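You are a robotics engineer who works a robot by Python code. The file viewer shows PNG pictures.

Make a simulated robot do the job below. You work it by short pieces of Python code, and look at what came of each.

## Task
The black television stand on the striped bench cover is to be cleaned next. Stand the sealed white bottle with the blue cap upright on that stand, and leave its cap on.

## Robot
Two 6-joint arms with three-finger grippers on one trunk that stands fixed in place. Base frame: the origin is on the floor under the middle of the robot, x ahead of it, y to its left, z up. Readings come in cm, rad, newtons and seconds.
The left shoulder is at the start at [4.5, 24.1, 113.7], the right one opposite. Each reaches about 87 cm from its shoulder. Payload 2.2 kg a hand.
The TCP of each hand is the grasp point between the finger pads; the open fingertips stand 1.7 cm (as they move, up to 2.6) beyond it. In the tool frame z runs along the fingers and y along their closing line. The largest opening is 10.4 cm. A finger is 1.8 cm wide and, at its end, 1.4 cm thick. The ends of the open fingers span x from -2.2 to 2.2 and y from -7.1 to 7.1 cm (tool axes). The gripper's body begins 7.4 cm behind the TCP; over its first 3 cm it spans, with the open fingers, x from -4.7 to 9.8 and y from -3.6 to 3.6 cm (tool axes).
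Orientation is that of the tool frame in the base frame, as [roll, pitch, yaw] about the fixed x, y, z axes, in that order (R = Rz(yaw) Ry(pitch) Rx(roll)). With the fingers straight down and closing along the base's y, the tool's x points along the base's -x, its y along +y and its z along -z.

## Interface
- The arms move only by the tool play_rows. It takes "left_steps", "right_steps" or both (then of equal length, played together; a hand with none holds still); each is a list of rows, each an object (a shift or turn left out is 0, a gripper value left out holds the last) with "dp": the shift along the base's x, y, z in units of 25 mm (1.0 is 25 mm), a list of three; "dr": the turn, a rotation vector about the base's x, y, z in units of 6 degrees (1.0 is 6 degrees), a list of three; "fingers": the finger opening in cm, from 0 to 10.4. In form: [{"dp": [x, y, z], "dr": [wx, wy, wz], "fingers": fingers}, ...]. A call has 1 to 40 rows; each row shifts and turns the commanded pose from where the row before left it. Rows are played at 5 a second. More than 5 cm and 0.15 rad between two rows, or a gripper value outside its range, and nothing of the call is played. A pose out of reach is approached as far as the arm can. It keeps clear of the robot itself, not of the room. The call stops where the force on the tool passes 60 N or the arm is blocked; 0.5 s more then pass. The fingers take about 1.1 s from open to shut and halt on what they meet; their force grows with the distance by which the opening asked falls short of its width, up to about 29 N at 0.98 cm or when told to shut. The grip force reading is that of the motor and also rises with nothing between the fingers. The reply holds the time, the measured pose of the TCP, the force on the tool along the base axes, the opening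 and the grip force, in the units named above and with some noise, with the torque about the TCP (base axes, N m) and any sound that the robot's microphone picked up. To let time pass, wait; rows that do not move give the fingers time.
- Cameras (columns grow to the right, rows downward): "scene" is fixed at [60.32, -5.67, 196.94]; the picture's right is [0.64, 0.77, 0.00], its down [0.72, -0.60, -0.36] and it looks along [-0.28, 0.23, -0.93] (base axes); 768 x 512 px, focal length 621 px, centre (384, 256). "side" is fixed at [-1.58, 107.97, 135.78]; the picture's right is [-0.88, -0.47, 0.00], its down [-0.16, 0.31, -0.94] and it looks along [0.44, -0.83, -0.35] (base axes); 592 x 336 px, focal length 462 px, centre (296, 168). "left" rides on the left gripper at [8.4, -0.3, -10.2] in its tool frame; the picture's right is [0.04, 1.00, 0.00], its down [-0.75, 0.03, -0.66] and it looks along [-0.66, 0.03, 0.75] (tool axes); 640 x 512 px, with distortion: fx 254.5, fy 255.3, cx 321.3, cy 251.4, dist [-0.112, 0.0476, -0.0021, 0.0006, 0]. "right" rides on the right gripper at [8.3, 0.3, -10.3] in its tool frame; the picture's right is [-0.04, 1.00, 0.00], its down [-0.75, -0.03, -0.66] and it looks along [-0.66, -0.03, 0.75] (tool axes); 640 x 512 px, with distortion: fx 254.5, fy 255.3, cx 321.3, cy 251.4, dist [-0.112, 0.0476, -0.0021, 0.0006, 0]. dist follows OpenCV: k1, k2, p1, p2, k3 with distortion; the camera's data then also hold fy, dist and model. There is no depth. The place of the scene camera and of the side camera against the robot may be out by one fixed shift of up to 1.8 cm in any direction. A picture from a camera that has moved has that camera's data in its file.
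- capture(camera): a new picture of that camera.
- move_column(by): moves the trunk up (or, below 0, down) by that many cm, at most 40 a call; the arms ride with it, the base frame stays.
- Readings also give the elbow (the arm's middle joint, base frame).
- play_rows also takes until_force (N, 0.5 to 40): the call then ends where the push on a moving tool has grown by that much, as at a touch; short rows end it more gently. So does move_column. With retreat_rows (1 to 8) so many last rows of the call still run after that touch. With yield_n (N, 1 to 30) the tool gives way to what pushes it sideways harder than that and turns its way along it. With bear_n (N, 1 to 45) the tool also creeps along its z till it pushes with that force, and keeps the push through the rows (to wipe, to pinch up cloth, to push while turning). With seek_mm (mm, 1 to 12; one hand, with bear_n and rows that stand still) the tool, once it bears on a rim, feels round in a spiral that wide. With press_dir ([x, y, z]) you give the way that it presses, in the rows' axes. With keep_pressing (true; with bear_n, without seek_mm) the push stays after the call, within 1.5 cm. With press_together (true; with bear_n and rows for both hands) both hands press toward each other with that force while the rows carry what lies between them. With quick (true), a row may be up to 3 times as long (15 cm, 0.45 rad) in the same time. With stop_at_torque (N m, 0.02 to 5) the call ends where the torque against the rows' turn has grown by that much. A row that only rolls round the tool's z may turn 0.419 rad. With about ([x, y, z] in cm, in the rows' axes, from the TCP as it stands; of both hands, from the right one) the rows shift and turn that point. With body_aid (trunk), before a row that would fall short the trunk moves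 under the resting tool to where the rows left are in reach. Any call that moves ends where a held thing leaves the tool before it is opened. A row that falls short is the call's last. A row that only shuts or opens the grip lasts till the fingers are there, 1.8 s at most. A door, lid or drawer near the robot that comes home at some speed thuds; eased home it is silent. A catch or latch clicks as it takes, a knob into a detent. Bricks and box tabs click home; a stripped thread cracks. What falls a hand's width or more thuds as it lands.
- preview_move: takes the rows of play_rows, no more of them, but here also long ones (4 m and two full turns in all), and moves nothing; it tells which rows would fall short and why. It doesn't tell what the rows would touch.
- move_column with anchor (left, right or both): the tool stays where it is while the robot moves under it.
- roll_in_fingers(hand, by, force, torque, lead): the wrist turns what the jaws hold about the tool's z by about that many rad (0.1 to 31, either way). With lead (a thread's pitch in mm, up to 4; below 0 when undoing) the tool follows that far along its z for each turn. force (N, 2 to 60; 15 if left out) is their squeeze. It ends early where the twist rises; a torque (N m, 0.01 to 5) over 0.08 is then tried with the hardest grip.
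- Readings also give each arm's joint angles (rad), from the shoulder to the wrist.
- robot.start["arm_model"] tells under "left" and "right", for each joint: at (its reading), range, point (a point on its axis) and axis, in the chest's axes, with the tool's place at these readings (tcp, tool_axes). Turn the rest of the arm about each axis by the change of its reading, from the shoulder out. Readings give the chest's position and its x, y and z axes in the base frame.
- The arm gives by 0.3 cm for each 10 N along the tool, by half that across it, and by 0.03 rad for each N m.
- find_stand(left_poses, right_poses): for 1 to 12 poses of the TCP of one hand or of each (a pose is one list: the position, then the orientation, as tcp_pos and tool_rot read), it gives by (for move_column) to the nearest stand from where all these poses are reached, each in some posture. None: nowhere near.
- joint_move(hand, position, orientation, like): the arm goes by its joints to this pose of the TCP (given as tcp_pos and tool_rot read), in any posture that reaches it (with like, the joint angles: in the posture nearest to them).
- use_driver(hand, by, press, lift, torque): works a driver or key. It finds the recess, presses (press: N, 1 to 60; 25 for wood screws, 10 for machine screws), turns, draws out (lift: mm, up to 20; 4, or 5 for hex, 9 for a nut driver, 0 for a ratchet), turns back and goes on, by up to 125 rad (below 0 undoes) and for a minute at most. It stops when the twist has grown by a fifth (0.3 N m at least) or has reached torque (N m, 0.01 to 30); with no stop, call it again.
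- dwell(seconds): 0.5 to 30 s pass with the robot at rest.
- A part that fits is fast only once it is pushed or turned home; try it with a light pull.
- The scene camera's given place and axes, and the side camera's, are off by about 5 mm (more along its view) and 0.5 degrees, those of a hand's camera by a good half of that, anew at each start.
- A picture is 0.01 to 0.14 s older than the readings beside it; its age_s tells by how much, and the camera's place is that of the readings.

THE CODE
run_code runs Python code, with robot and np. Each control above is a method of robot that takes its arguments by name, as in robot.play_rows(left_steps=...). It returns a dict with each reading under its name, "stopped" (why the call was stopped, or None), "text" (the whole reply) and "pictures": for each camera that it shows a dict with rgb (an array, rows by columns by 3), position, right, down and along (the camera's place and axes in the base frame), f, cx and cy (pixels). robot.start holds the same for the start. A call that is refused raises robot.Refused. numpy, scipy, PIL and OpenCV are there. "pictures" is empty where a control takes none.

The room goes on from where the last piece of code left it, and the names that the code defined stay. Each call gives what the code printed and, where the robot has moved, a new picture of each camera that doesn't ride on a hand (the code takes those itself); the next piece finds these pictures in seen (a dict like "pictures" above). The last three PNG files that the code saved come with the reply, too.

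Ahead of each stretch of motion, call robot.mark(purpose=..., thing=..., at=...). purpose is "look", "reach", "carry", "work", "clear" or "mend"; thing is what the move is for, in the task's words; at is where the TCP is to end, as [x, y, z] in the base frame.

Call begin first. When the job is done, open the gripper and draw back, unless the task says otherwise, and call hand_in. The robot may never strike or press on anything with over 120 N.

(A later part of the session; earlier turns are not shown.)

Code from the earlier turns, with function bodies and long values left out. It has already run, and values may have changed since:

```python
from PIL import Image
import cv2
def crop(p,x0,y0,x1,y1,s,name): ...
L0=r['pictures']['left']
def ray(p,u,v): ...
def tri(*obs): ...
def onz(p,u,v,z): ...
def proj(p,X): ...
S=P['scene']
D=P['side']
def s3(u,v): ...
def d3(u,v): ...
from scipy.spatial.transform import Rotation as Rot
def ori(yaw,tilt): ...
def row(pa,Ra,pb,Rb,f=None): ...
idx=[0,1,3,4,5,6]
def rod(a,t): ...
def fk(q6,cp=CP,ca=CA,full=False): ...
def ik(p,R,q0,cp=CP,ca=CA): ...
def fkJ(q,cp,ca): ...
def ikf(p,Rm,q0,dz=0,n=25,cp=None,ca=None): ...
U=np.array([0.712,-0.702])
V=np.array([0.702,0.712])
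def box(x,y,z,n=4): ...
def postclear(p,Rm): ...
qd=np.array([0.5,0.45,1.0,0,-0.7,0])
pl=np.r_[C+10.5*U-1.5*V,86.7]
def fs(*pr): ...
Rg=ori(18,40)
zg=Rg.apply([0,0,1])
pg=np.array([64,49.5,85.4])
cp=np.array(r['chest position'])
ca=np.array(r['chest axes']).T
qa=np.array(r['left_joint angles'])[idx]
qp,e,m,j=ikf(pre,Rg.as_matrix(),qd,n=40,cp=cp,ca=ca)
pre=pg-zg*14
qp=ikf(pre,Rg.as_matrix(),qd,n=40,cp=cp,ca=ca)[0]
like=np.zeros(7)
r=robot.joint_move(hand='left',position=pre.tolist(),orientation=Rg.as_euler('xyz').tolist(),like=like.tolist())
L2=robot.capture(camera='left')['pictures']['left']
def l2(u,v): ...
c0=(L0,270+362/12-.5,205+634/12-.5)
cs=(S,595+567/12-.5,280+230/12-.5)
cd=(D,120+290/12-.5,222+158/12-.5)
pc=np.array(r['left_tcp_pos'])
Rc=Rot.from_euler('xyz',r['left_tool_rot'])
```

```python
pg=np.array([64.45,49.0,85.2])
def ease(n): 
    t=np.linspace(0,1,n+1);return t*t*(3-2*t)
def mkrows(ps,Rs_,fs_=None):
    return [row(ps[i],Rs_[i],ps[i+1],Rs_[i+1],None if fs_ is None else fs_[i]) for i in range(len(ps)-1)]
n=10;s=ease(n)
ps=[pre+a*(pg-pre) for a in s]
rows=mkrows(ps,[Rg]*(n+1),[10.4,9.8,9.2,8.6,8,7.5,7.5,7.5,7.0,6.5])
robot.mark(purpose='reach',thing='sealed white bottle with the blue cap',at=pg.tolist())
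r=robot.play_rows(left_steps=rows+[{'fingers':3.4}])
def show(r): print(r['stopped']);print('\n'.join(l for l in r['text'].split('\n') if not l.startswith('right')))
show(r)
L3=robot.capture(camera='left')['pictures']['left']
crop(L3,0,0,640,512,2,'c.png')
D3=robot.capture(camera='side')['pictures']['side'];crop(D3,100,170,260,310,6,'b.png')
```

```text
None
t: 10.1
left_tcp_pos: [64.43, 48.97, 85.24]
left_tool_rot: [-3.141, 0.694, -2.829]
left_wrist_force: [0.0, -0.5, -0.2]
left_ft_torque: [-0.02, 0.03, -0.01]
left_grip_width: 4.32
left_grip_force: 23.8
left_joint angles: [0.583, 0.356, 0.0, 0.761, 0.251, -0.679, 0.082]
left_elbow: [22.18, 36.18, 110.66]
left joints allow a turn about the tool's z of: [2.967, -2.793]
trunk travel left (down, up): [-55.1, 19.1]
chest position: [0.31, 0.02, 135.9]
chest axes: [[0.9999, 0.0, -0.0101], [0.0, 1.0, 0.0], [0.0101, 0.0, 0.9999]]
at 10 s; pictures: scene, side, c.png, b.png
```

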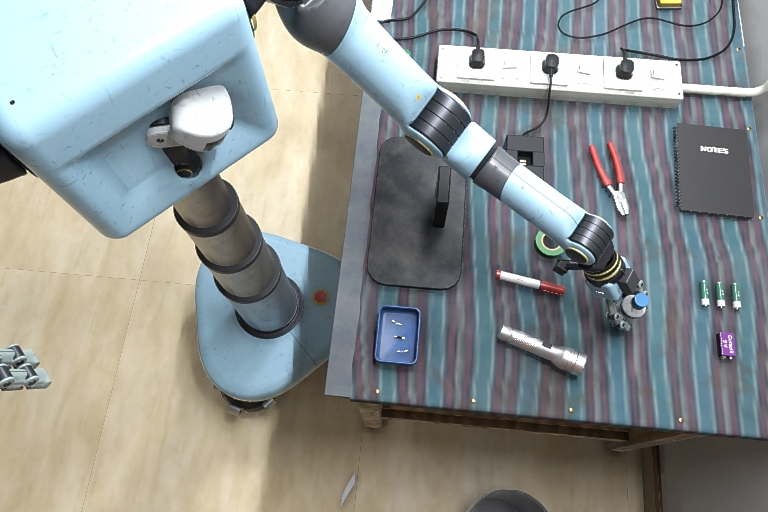

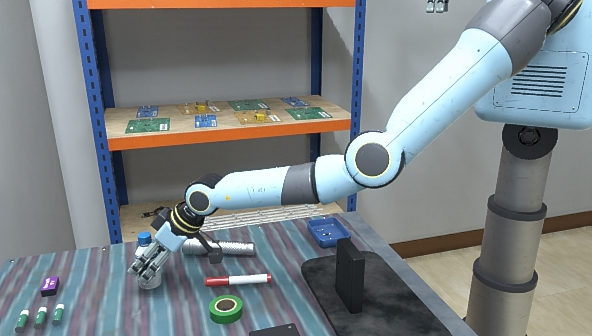

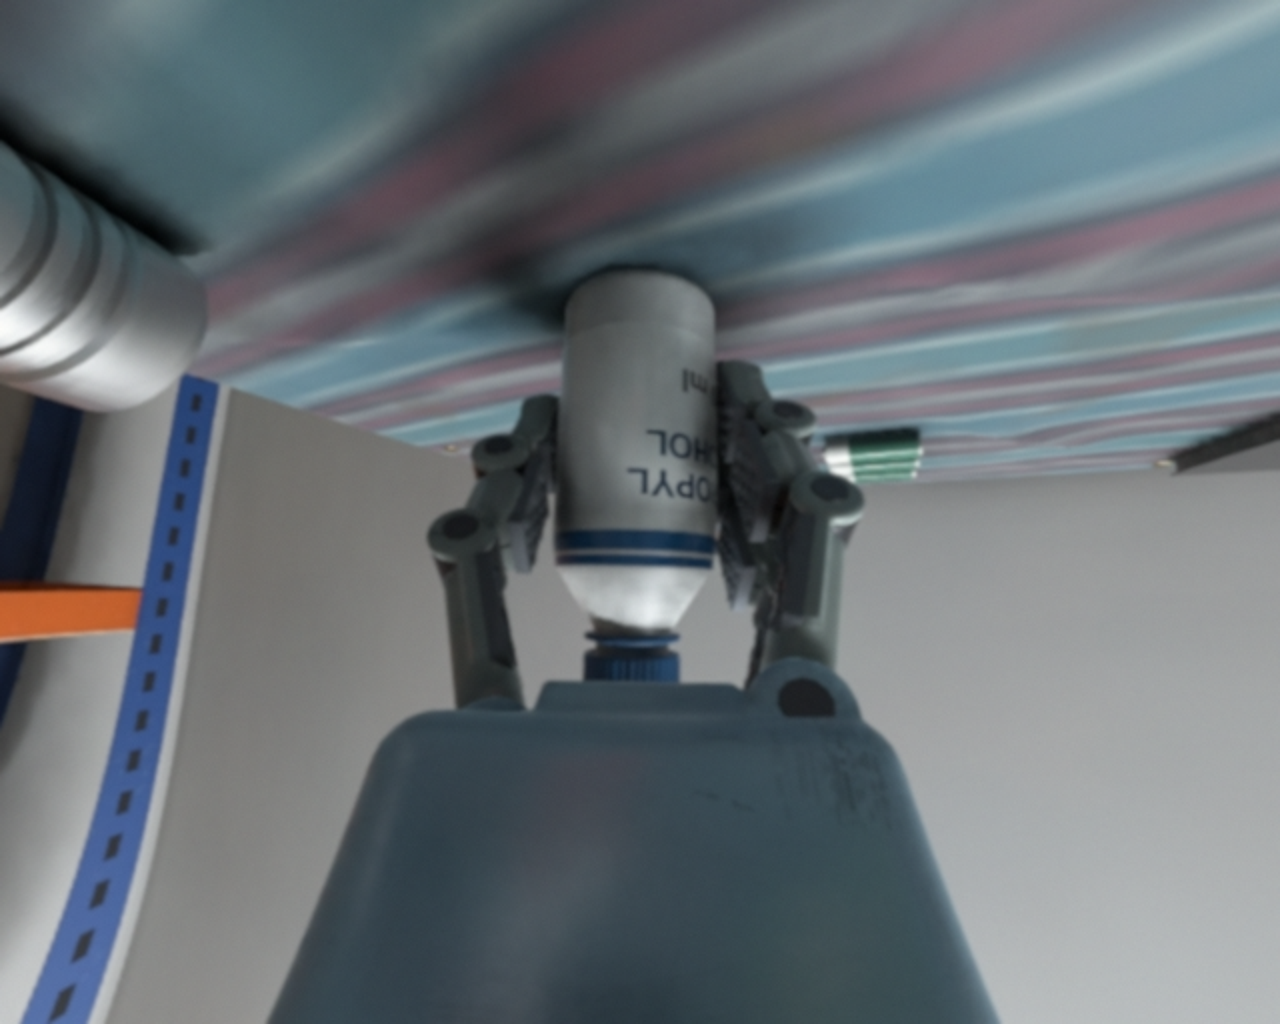

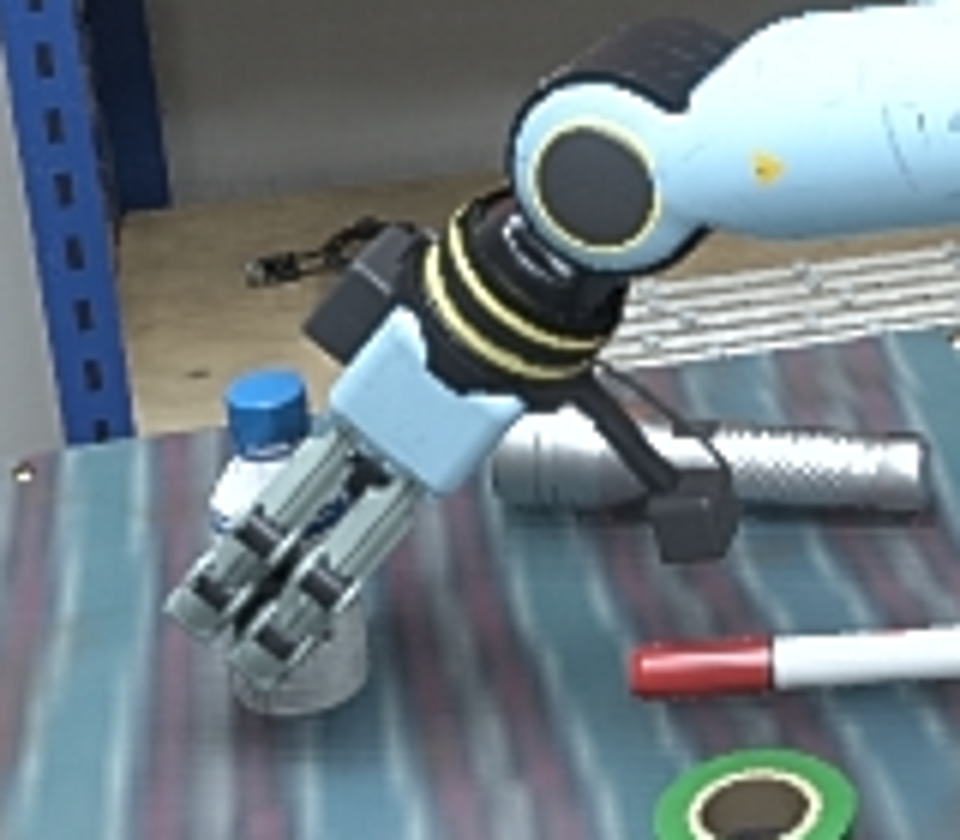

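```python
from scipy.interpolate import BPoly
C=np.array([22.4,34.2])
pl=np.r_[C+11*U-1.5*V,86.0];Rp=ori(8,40)
above=pl+[0,0,1.6]
ctrl=np.array([pg,pg+[0,0,9],[54,38,95],[43,25,92],above+[0,0,5.5],above])
B=BPoly(ctrl[:,None,:],[0,1]);tt=np.linspace(0,1,500);cur=B(tt);sl=np.r_[0,np.cumsum(np.linalg.norm(np.diff(cur,axis=0),axis=1))]
n=24;s=ease(n);ps=B(np.interp(s*sl[-1],sl,tt));Rl=[ori(18-10*a*a,40) for a in s]
for p,R in zip(ps,Rl):print(p.round(1),round(postclear(p,R.as_matrix()),1))
carry=mkrows(ps,Rl)
print(robot.preview_move(left_steps=carry+[row(above,Rp,pl-[0,0,1],Rp),row(pl-[0,0,1],Rp,pl+[-6,-.8,4.5],Rp),row(pl+[-6,-.8,4.5],Rp,pl+[-12,-1,6.5],Rp)])['text'])
print('torch',onz(S,503,333,82),onz(S,580,362,82),'tray',onz(S,420,308,82),onz(S,380,306,82))
```

```text
[64.4 49.  85.2] 19.9
[64.4 49.  85.4] 19.8
[64.4 48.9 86.2] 19.8
[64.2 48.7 87.3] 19.5
[63.7 48.2 88.6] 18.9
[62.8 47.2 89.9] 17.7
[61.5 45.9 91. ] 16.1
[59.9 44.3 91.8] 14.2
[58.1 42.5 92.4] 12.1
[56.1 40.6 92.8] 9.9
[54.  38.6 93. ] 7.6
[51.7 36.7 93.2] 5.7
[49.4 34.8 93.2] 4.5
[46.9 32.9 93.1] 3.8
[44.4 31.3 92.9] 3.6
[42.  29.8 92.7] 4.2
[39.5 28.5 92.4] 4.6
[37.1 27.4 92. ] 3.7
[34.9 26.6 91.5] 2.6
[32.9 26.  91. ] 2.2
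[31.3 25.6 90.3] 2.1
[30.  25.5 89.5] 2.1
[29.4 25.4 88.5] 2.0
[29.2 25.4 87.8] 2.0
[29.2 25.4 87.6] 2.0
every row is in reach
torch [52.39 30.26 82.  ] [65.57 37.46 82.  ] tray [38.62 21.39 82.  ] [33.39 15.73 82.  ]
at 10 s; pictures: scene, side
```

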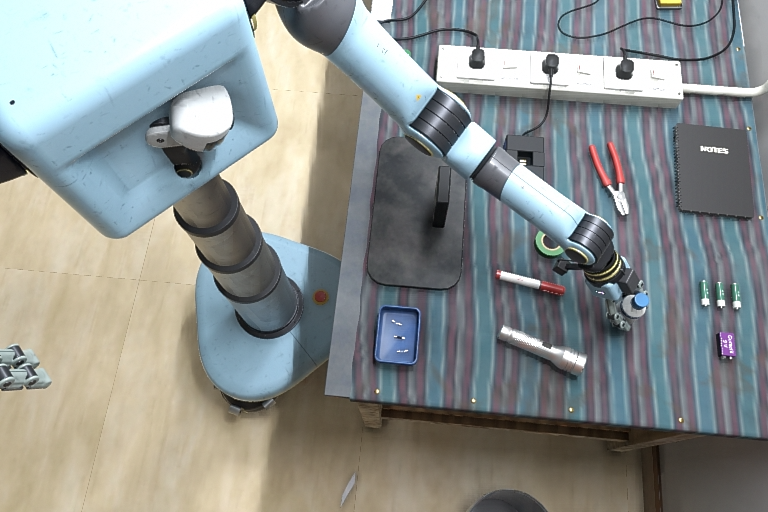

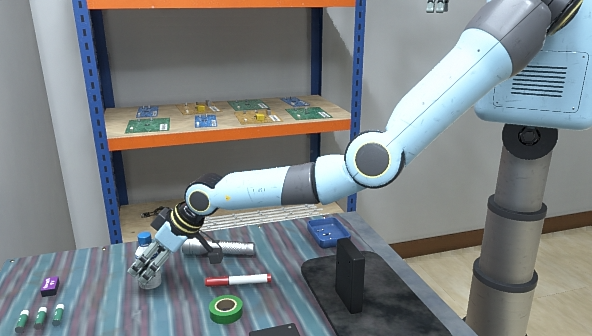

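```python
above=pl+[0,0,2.0]
ctrl=np.array([pg,pg+[0,0,9],[55,37.5,95.5],[43,24.5,92.5],above+[0,0,5.0],above])
B=BPoly(ctrl[:,None,:],[0,1]);cur=B(tt);sl=np.r_[0,np.cumsum(np.linalg.norm(np.diff(cur,axis=0),axis=1))]
n=22;s=ease(n);ps=B(np.interp(s*sl[-1],sl,tt));Rl=[ori(18-10*a*a,40) for a in s]
robot.mark(purpose='carry',thing='sealed white bottle with the blue cap, onto the black television stand',at=pl.tolist())
r=robot.play_rows(left_steps=mkrows(ps,Rl))
show(r)
L4=robot.capture(camera='left')['pictures']['left'];crop(L4,0,0,640,512,2,'c.png')
D4=robot.capture(camera='side')['pictures']['side'];crop(D4,280,170,440,330,6,'b.png')
S4=robot.capture(camera='scene')['pictures']['scene'];crop(S4,330,150,490,310,6,'a.png')
```

```text
None
t: 14.9
left_tcp_pos: [28.98, 25.3, 87.93]
left_tool_rot: [-3.141, 0.698, -2.997]
left_wrist_force: [-0.6, 0.0, -0.5]
left_ft_torque: [-0.01, 0.01, 0.01]
left_grip_width: 4.32
left_grip_force: 24.1
left_joint angles: [-0.641, -0.04, 0.0, 2.234, -0.131, -0.89, 0.154]
left_elbow: [-15.95, 22.69, 106.66]
left joints allow a turn about the tool's z of: [3.142, -2.793]
trunk travel left (down, up): [-55.1, 19.1]
chest position: [0.29, 0.02, 135.9]
chest axes: [[1.0, 0.0, -0.01], [0.0, 1.0, 0.0], [0.01, 0.0, 1.0]]
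at 15 s; pictures: scene, side, c.png, b.png, a.png
```

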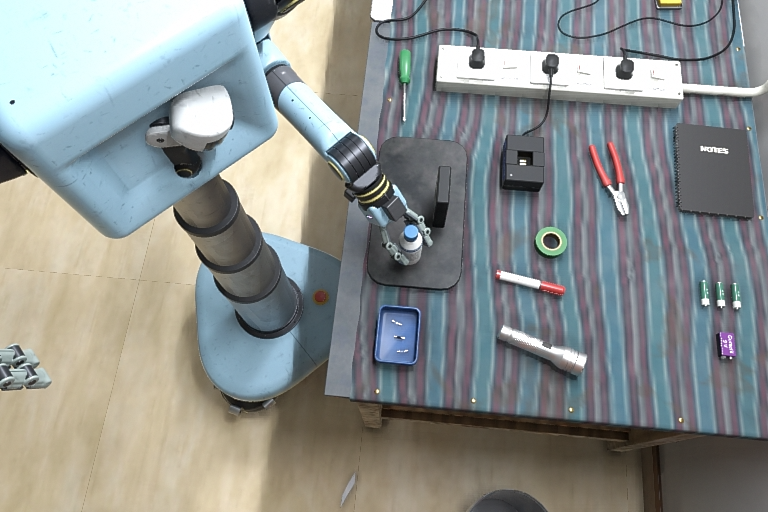

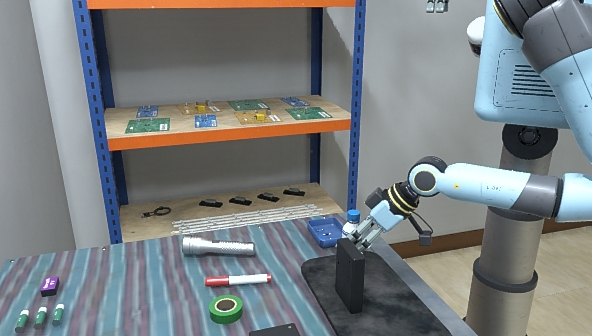

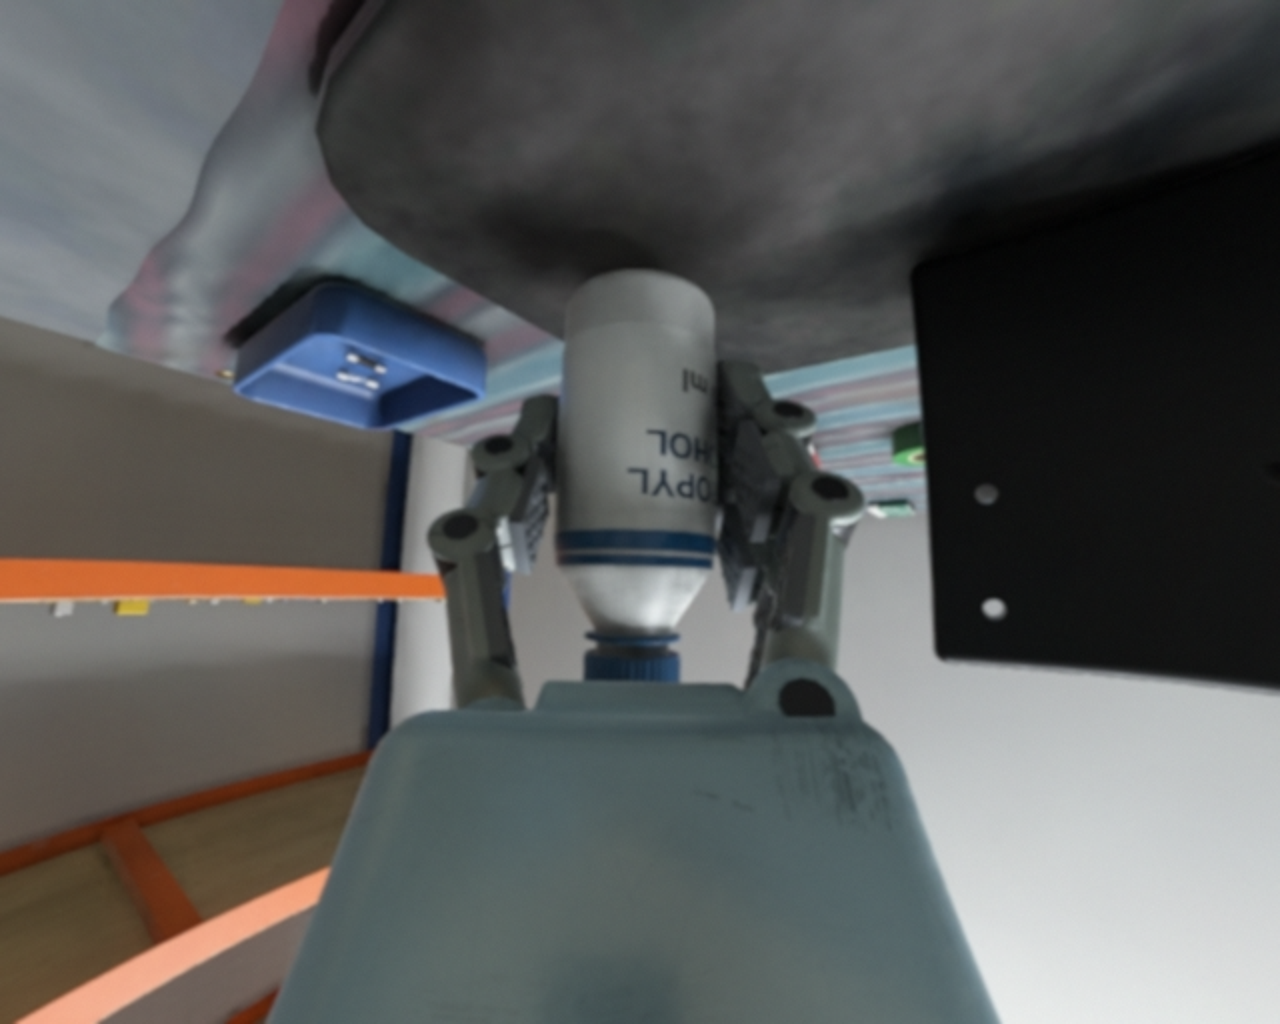

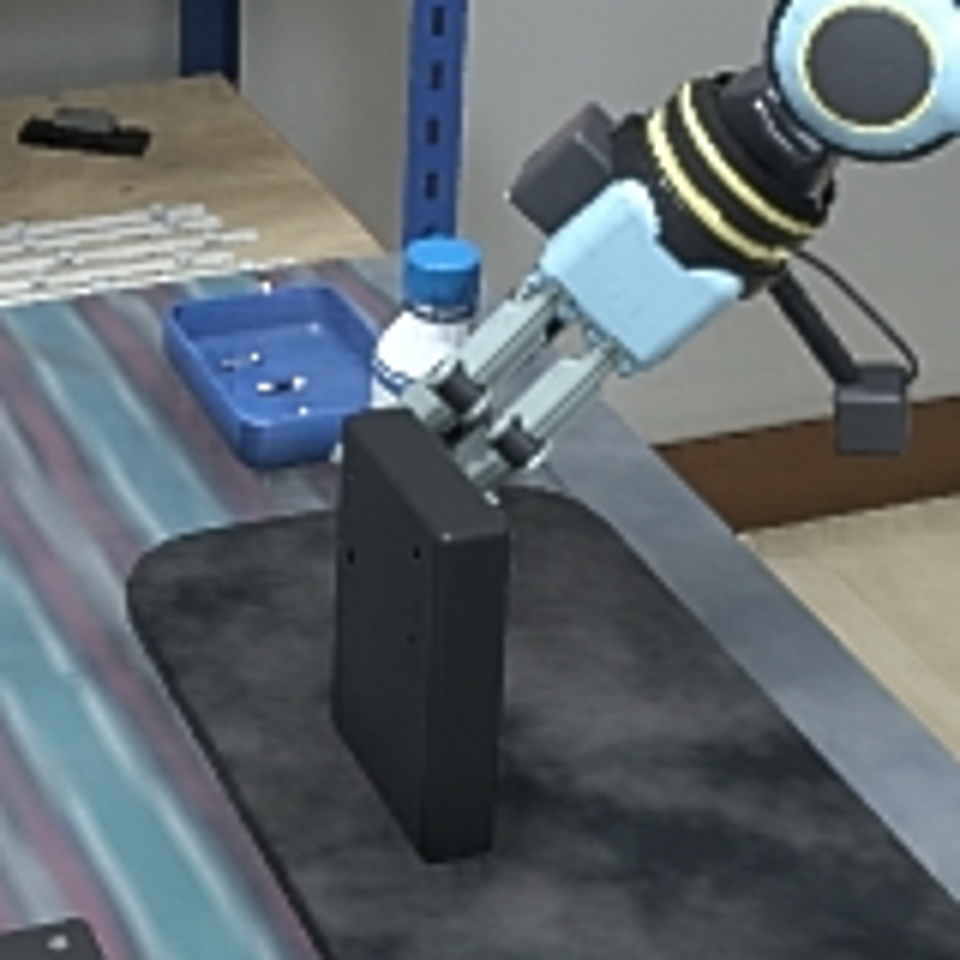

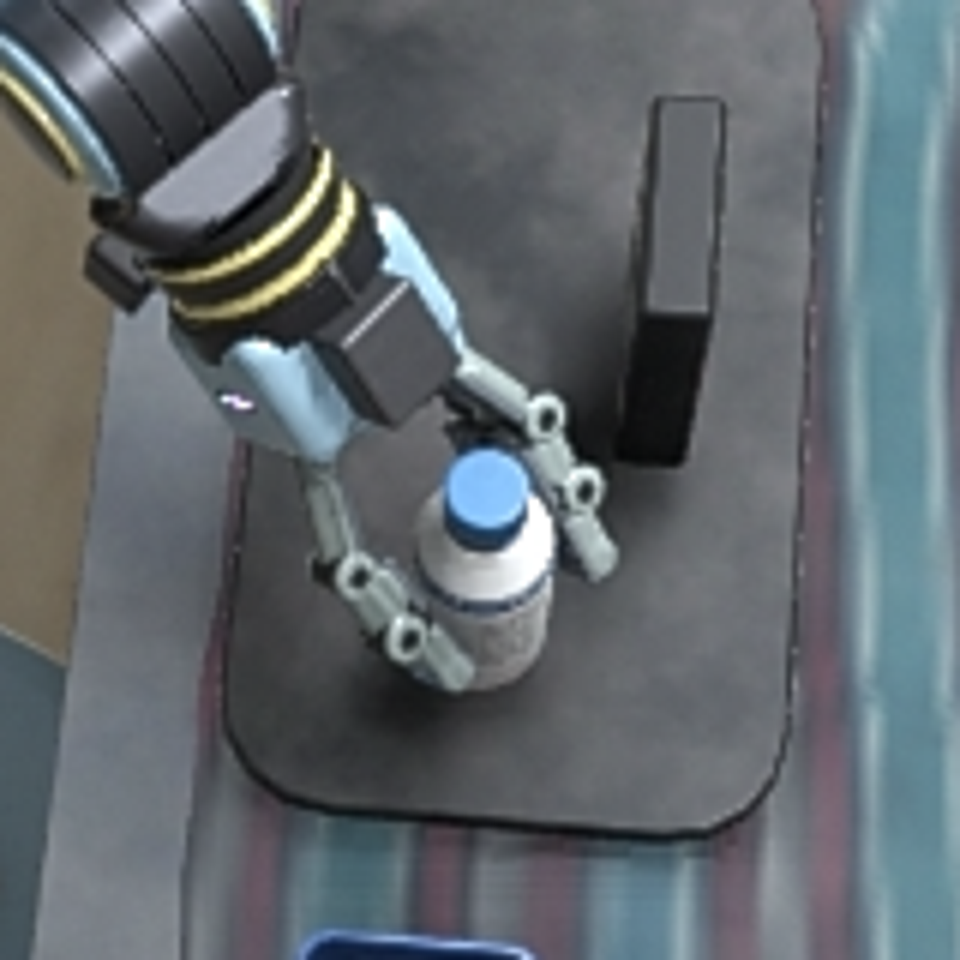

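```python
r=robot.play_rows(left_steps=[{'dp':[0,0,-0.14]}]*2+[{'dp':[0,0,-0.07]}]*13,until_force=3)
show(r)
L5=robot.capture(camera='left')['pictures']['left'];crop(L5,160,60,480,360,3,'c.png')
```

```text
stopped in row 9 (left hand): the force on the tool changed by as much as was asked; the commanded pose now lies on the row's line, as far along as the tool got
t: 17.2
left_tcp_pos: [29.27, 25.43, 86.34]
left_tool_rot: [3.138, 0.698, -2.998]
left_wrist_force: [-1.0, -0.2, 1.3]
left_ft_torque: [0.04, 0.02, 0.02]
left_grip_width: 4.32
left_grip_force: 23.9
left_joint angles: [-0.632, -0.038, 0.0, 2.182, -0.138, -0.845, 0.164]
left_elbow: [-15.96, 22.83, 106.62]
left joints allow a turn about the tool's z of: [3.142, -2.793]
trunk travel left (down, up): [-55.2, 19.0]
chest position: [0.26, 0.01, 135.9]
chest axes: [[1.0, 0.0, -0.0098], [0.0, 1.0, 0.0001], [0.0098, -0.0001, 1.0]]
stopped in row 9 (left hand): the force on the tool changed by as much as was asked; the commanded pose now lies on the row's line, as far along as the tool got
at 17 s; pictures: scene, side, c.png
```

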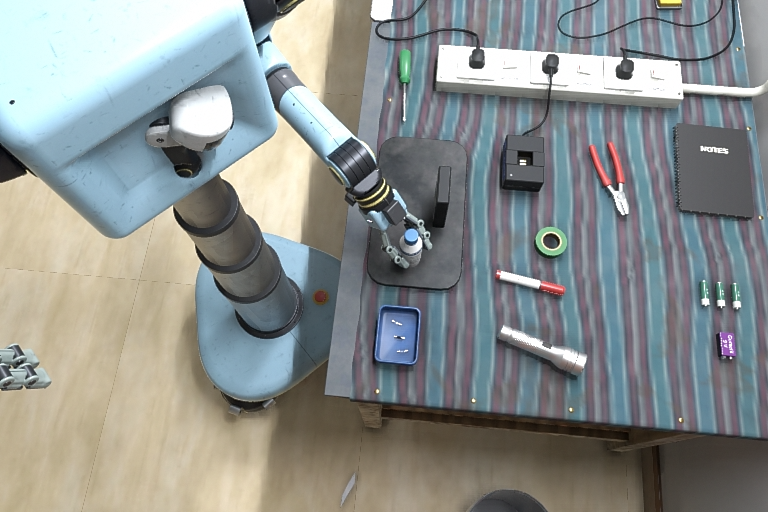

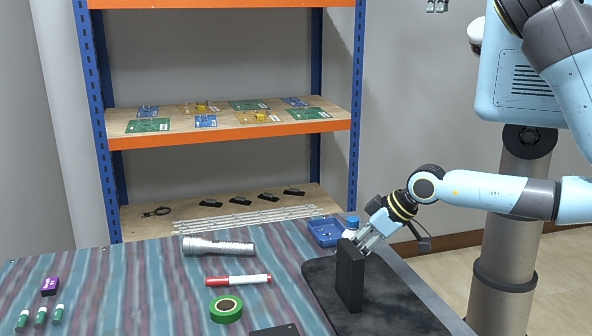

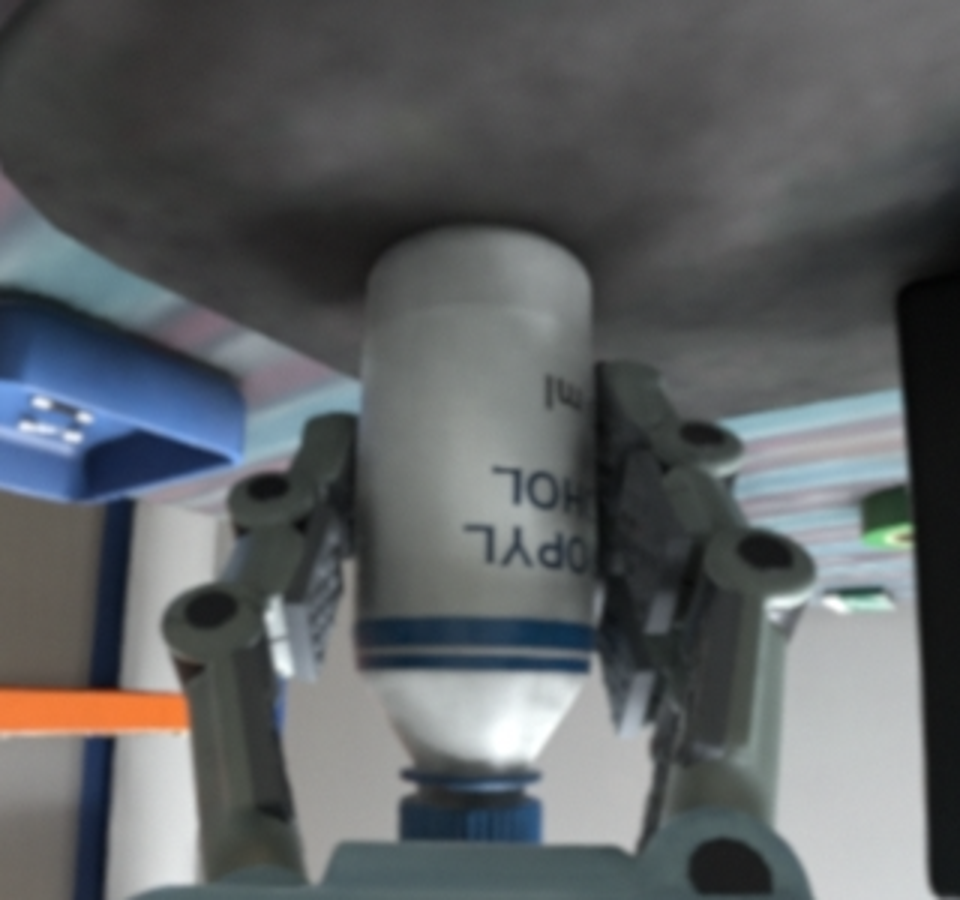

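```python
pc=np.array(r['left_tcp_pos'])
ctrl=np.array([pc,pc+[-5,-0.7,5.5],pc+[-12,-1.3,6.3]])
n=9;ps=BPoly(ctrl[:,None,:],[0,1])(ease(n))
rows=[{'fingers':7.0}]+mkrows(ps,[Rp]*(n+1))
pv=robot.preview_move(left_steps=rows)['text'];print(pv)
if 'every row' in pv:
    robot.mark(purpose='clear',thing='sealed white bottle with the blue cap',at=ps[-1].tolist())
    r=robot.play_rows(left_steps=rows);show(r)
    L6=robot.capture(camera='left')['pictures']['left'];crop(L6,0,0,640,512,2,'c.png')
    D6=robot.capture(camera='side')['pictures']['side'];crop(D6,280,130,520,330,4,'b.png')
    S6=robot.capture(camera='scene')['pictures']['scene'];crop(S6,330,150,490,310,6,'a.png')
```

```text
every row is in reach
None
t: 20.0
left_tcp_pos: [17.18, 24.06, 92.64]
left_tool_rot: [3.139, 0.699, -2.999]
left_wrist_force: [-0.2, -0.3, -0.1]
left_ft_torque: [0.01, 0.0, 0.02]
left_grip_width: 7.03
left_grip_force: 0.0
left_joint angles: [-1.096, -0.183, 0.0, 2.484, -0.082, -0.672, -0.005]
left_elbow: [-26.45, 17.82, 117.83]
left joints allow a turn about the tool's z of: [2.967, -2.967]
trunk travel left (down, up): [-55.2, 19.0]
chest position: [0.27, 0.01, 135.9]
chest axes: [[1.0, 0.0, -0.0098], [0.0, 1.0, 0.0], [0.0098, 0.0, 1.0]]
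at 20 s; pictures: scene, side, c.png, b.png, a.png
```

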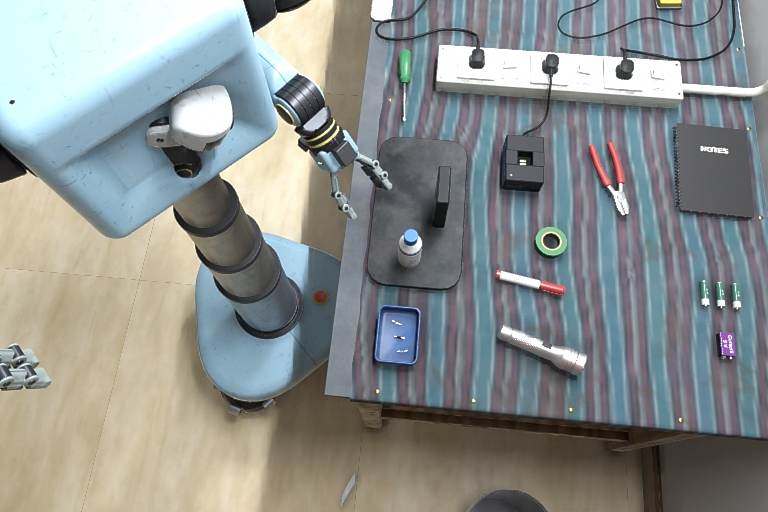

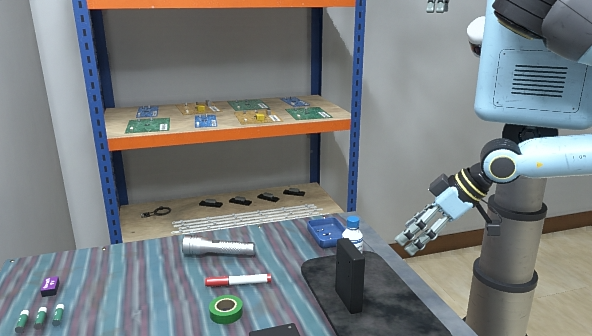

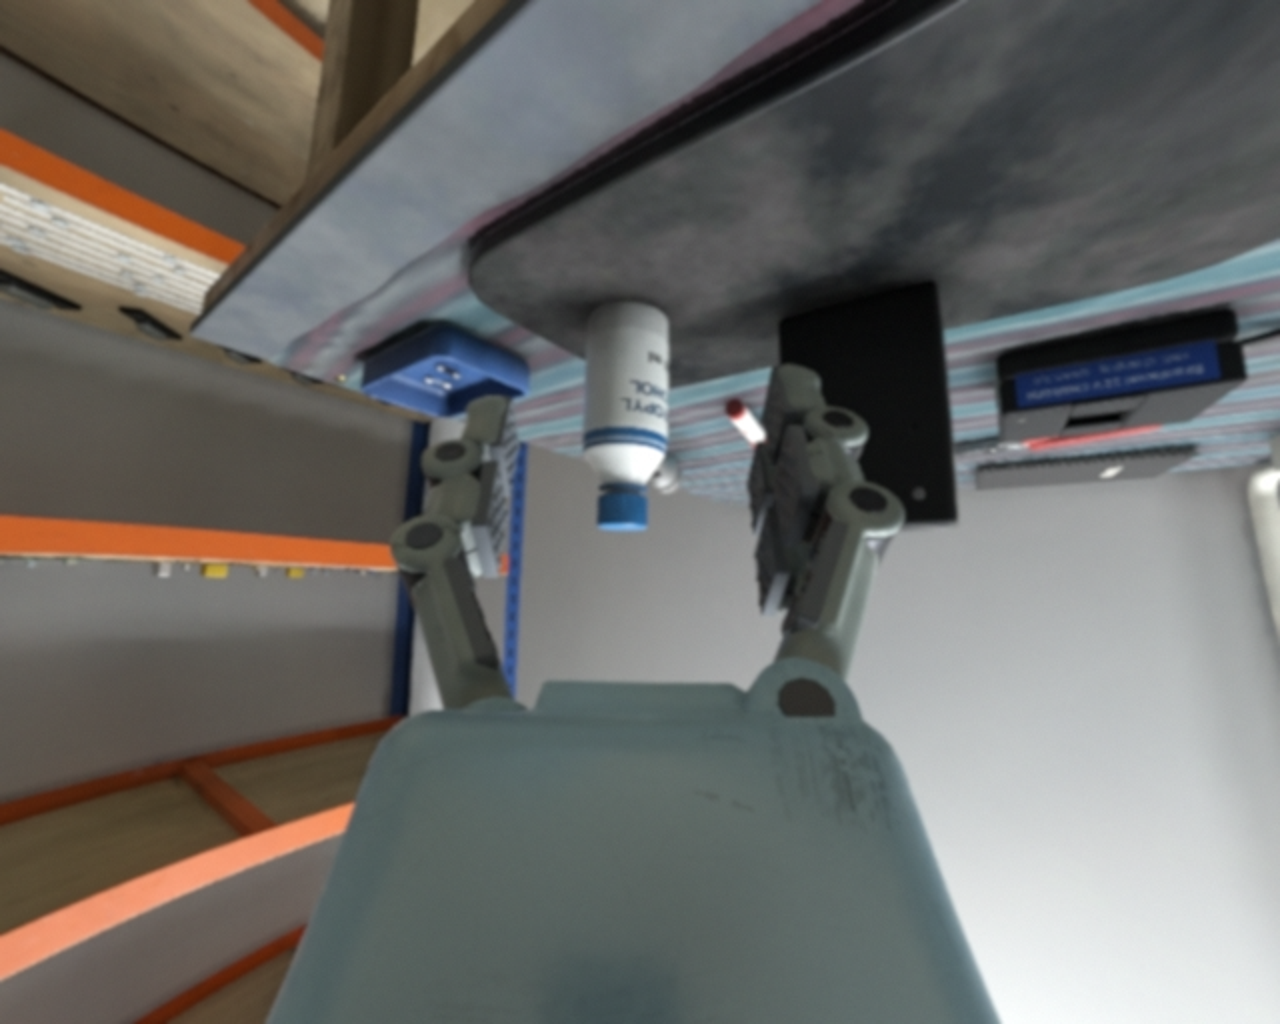

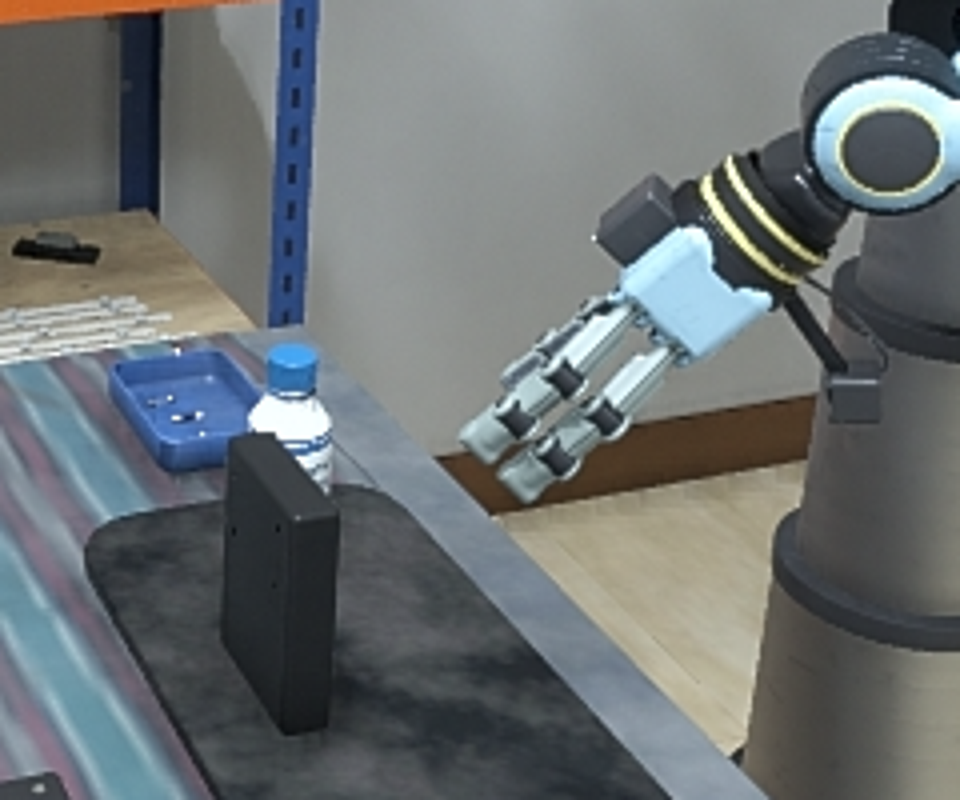

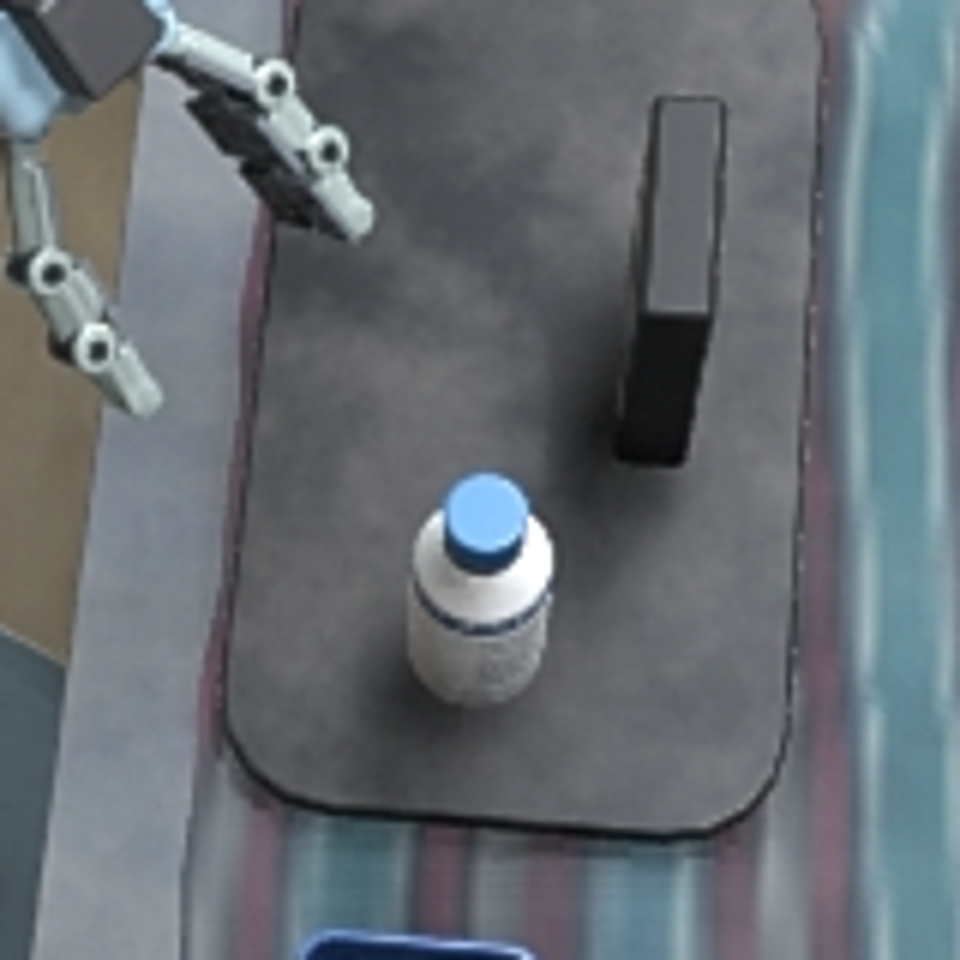

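Request:
hand_in()

```text
Handed in.
```

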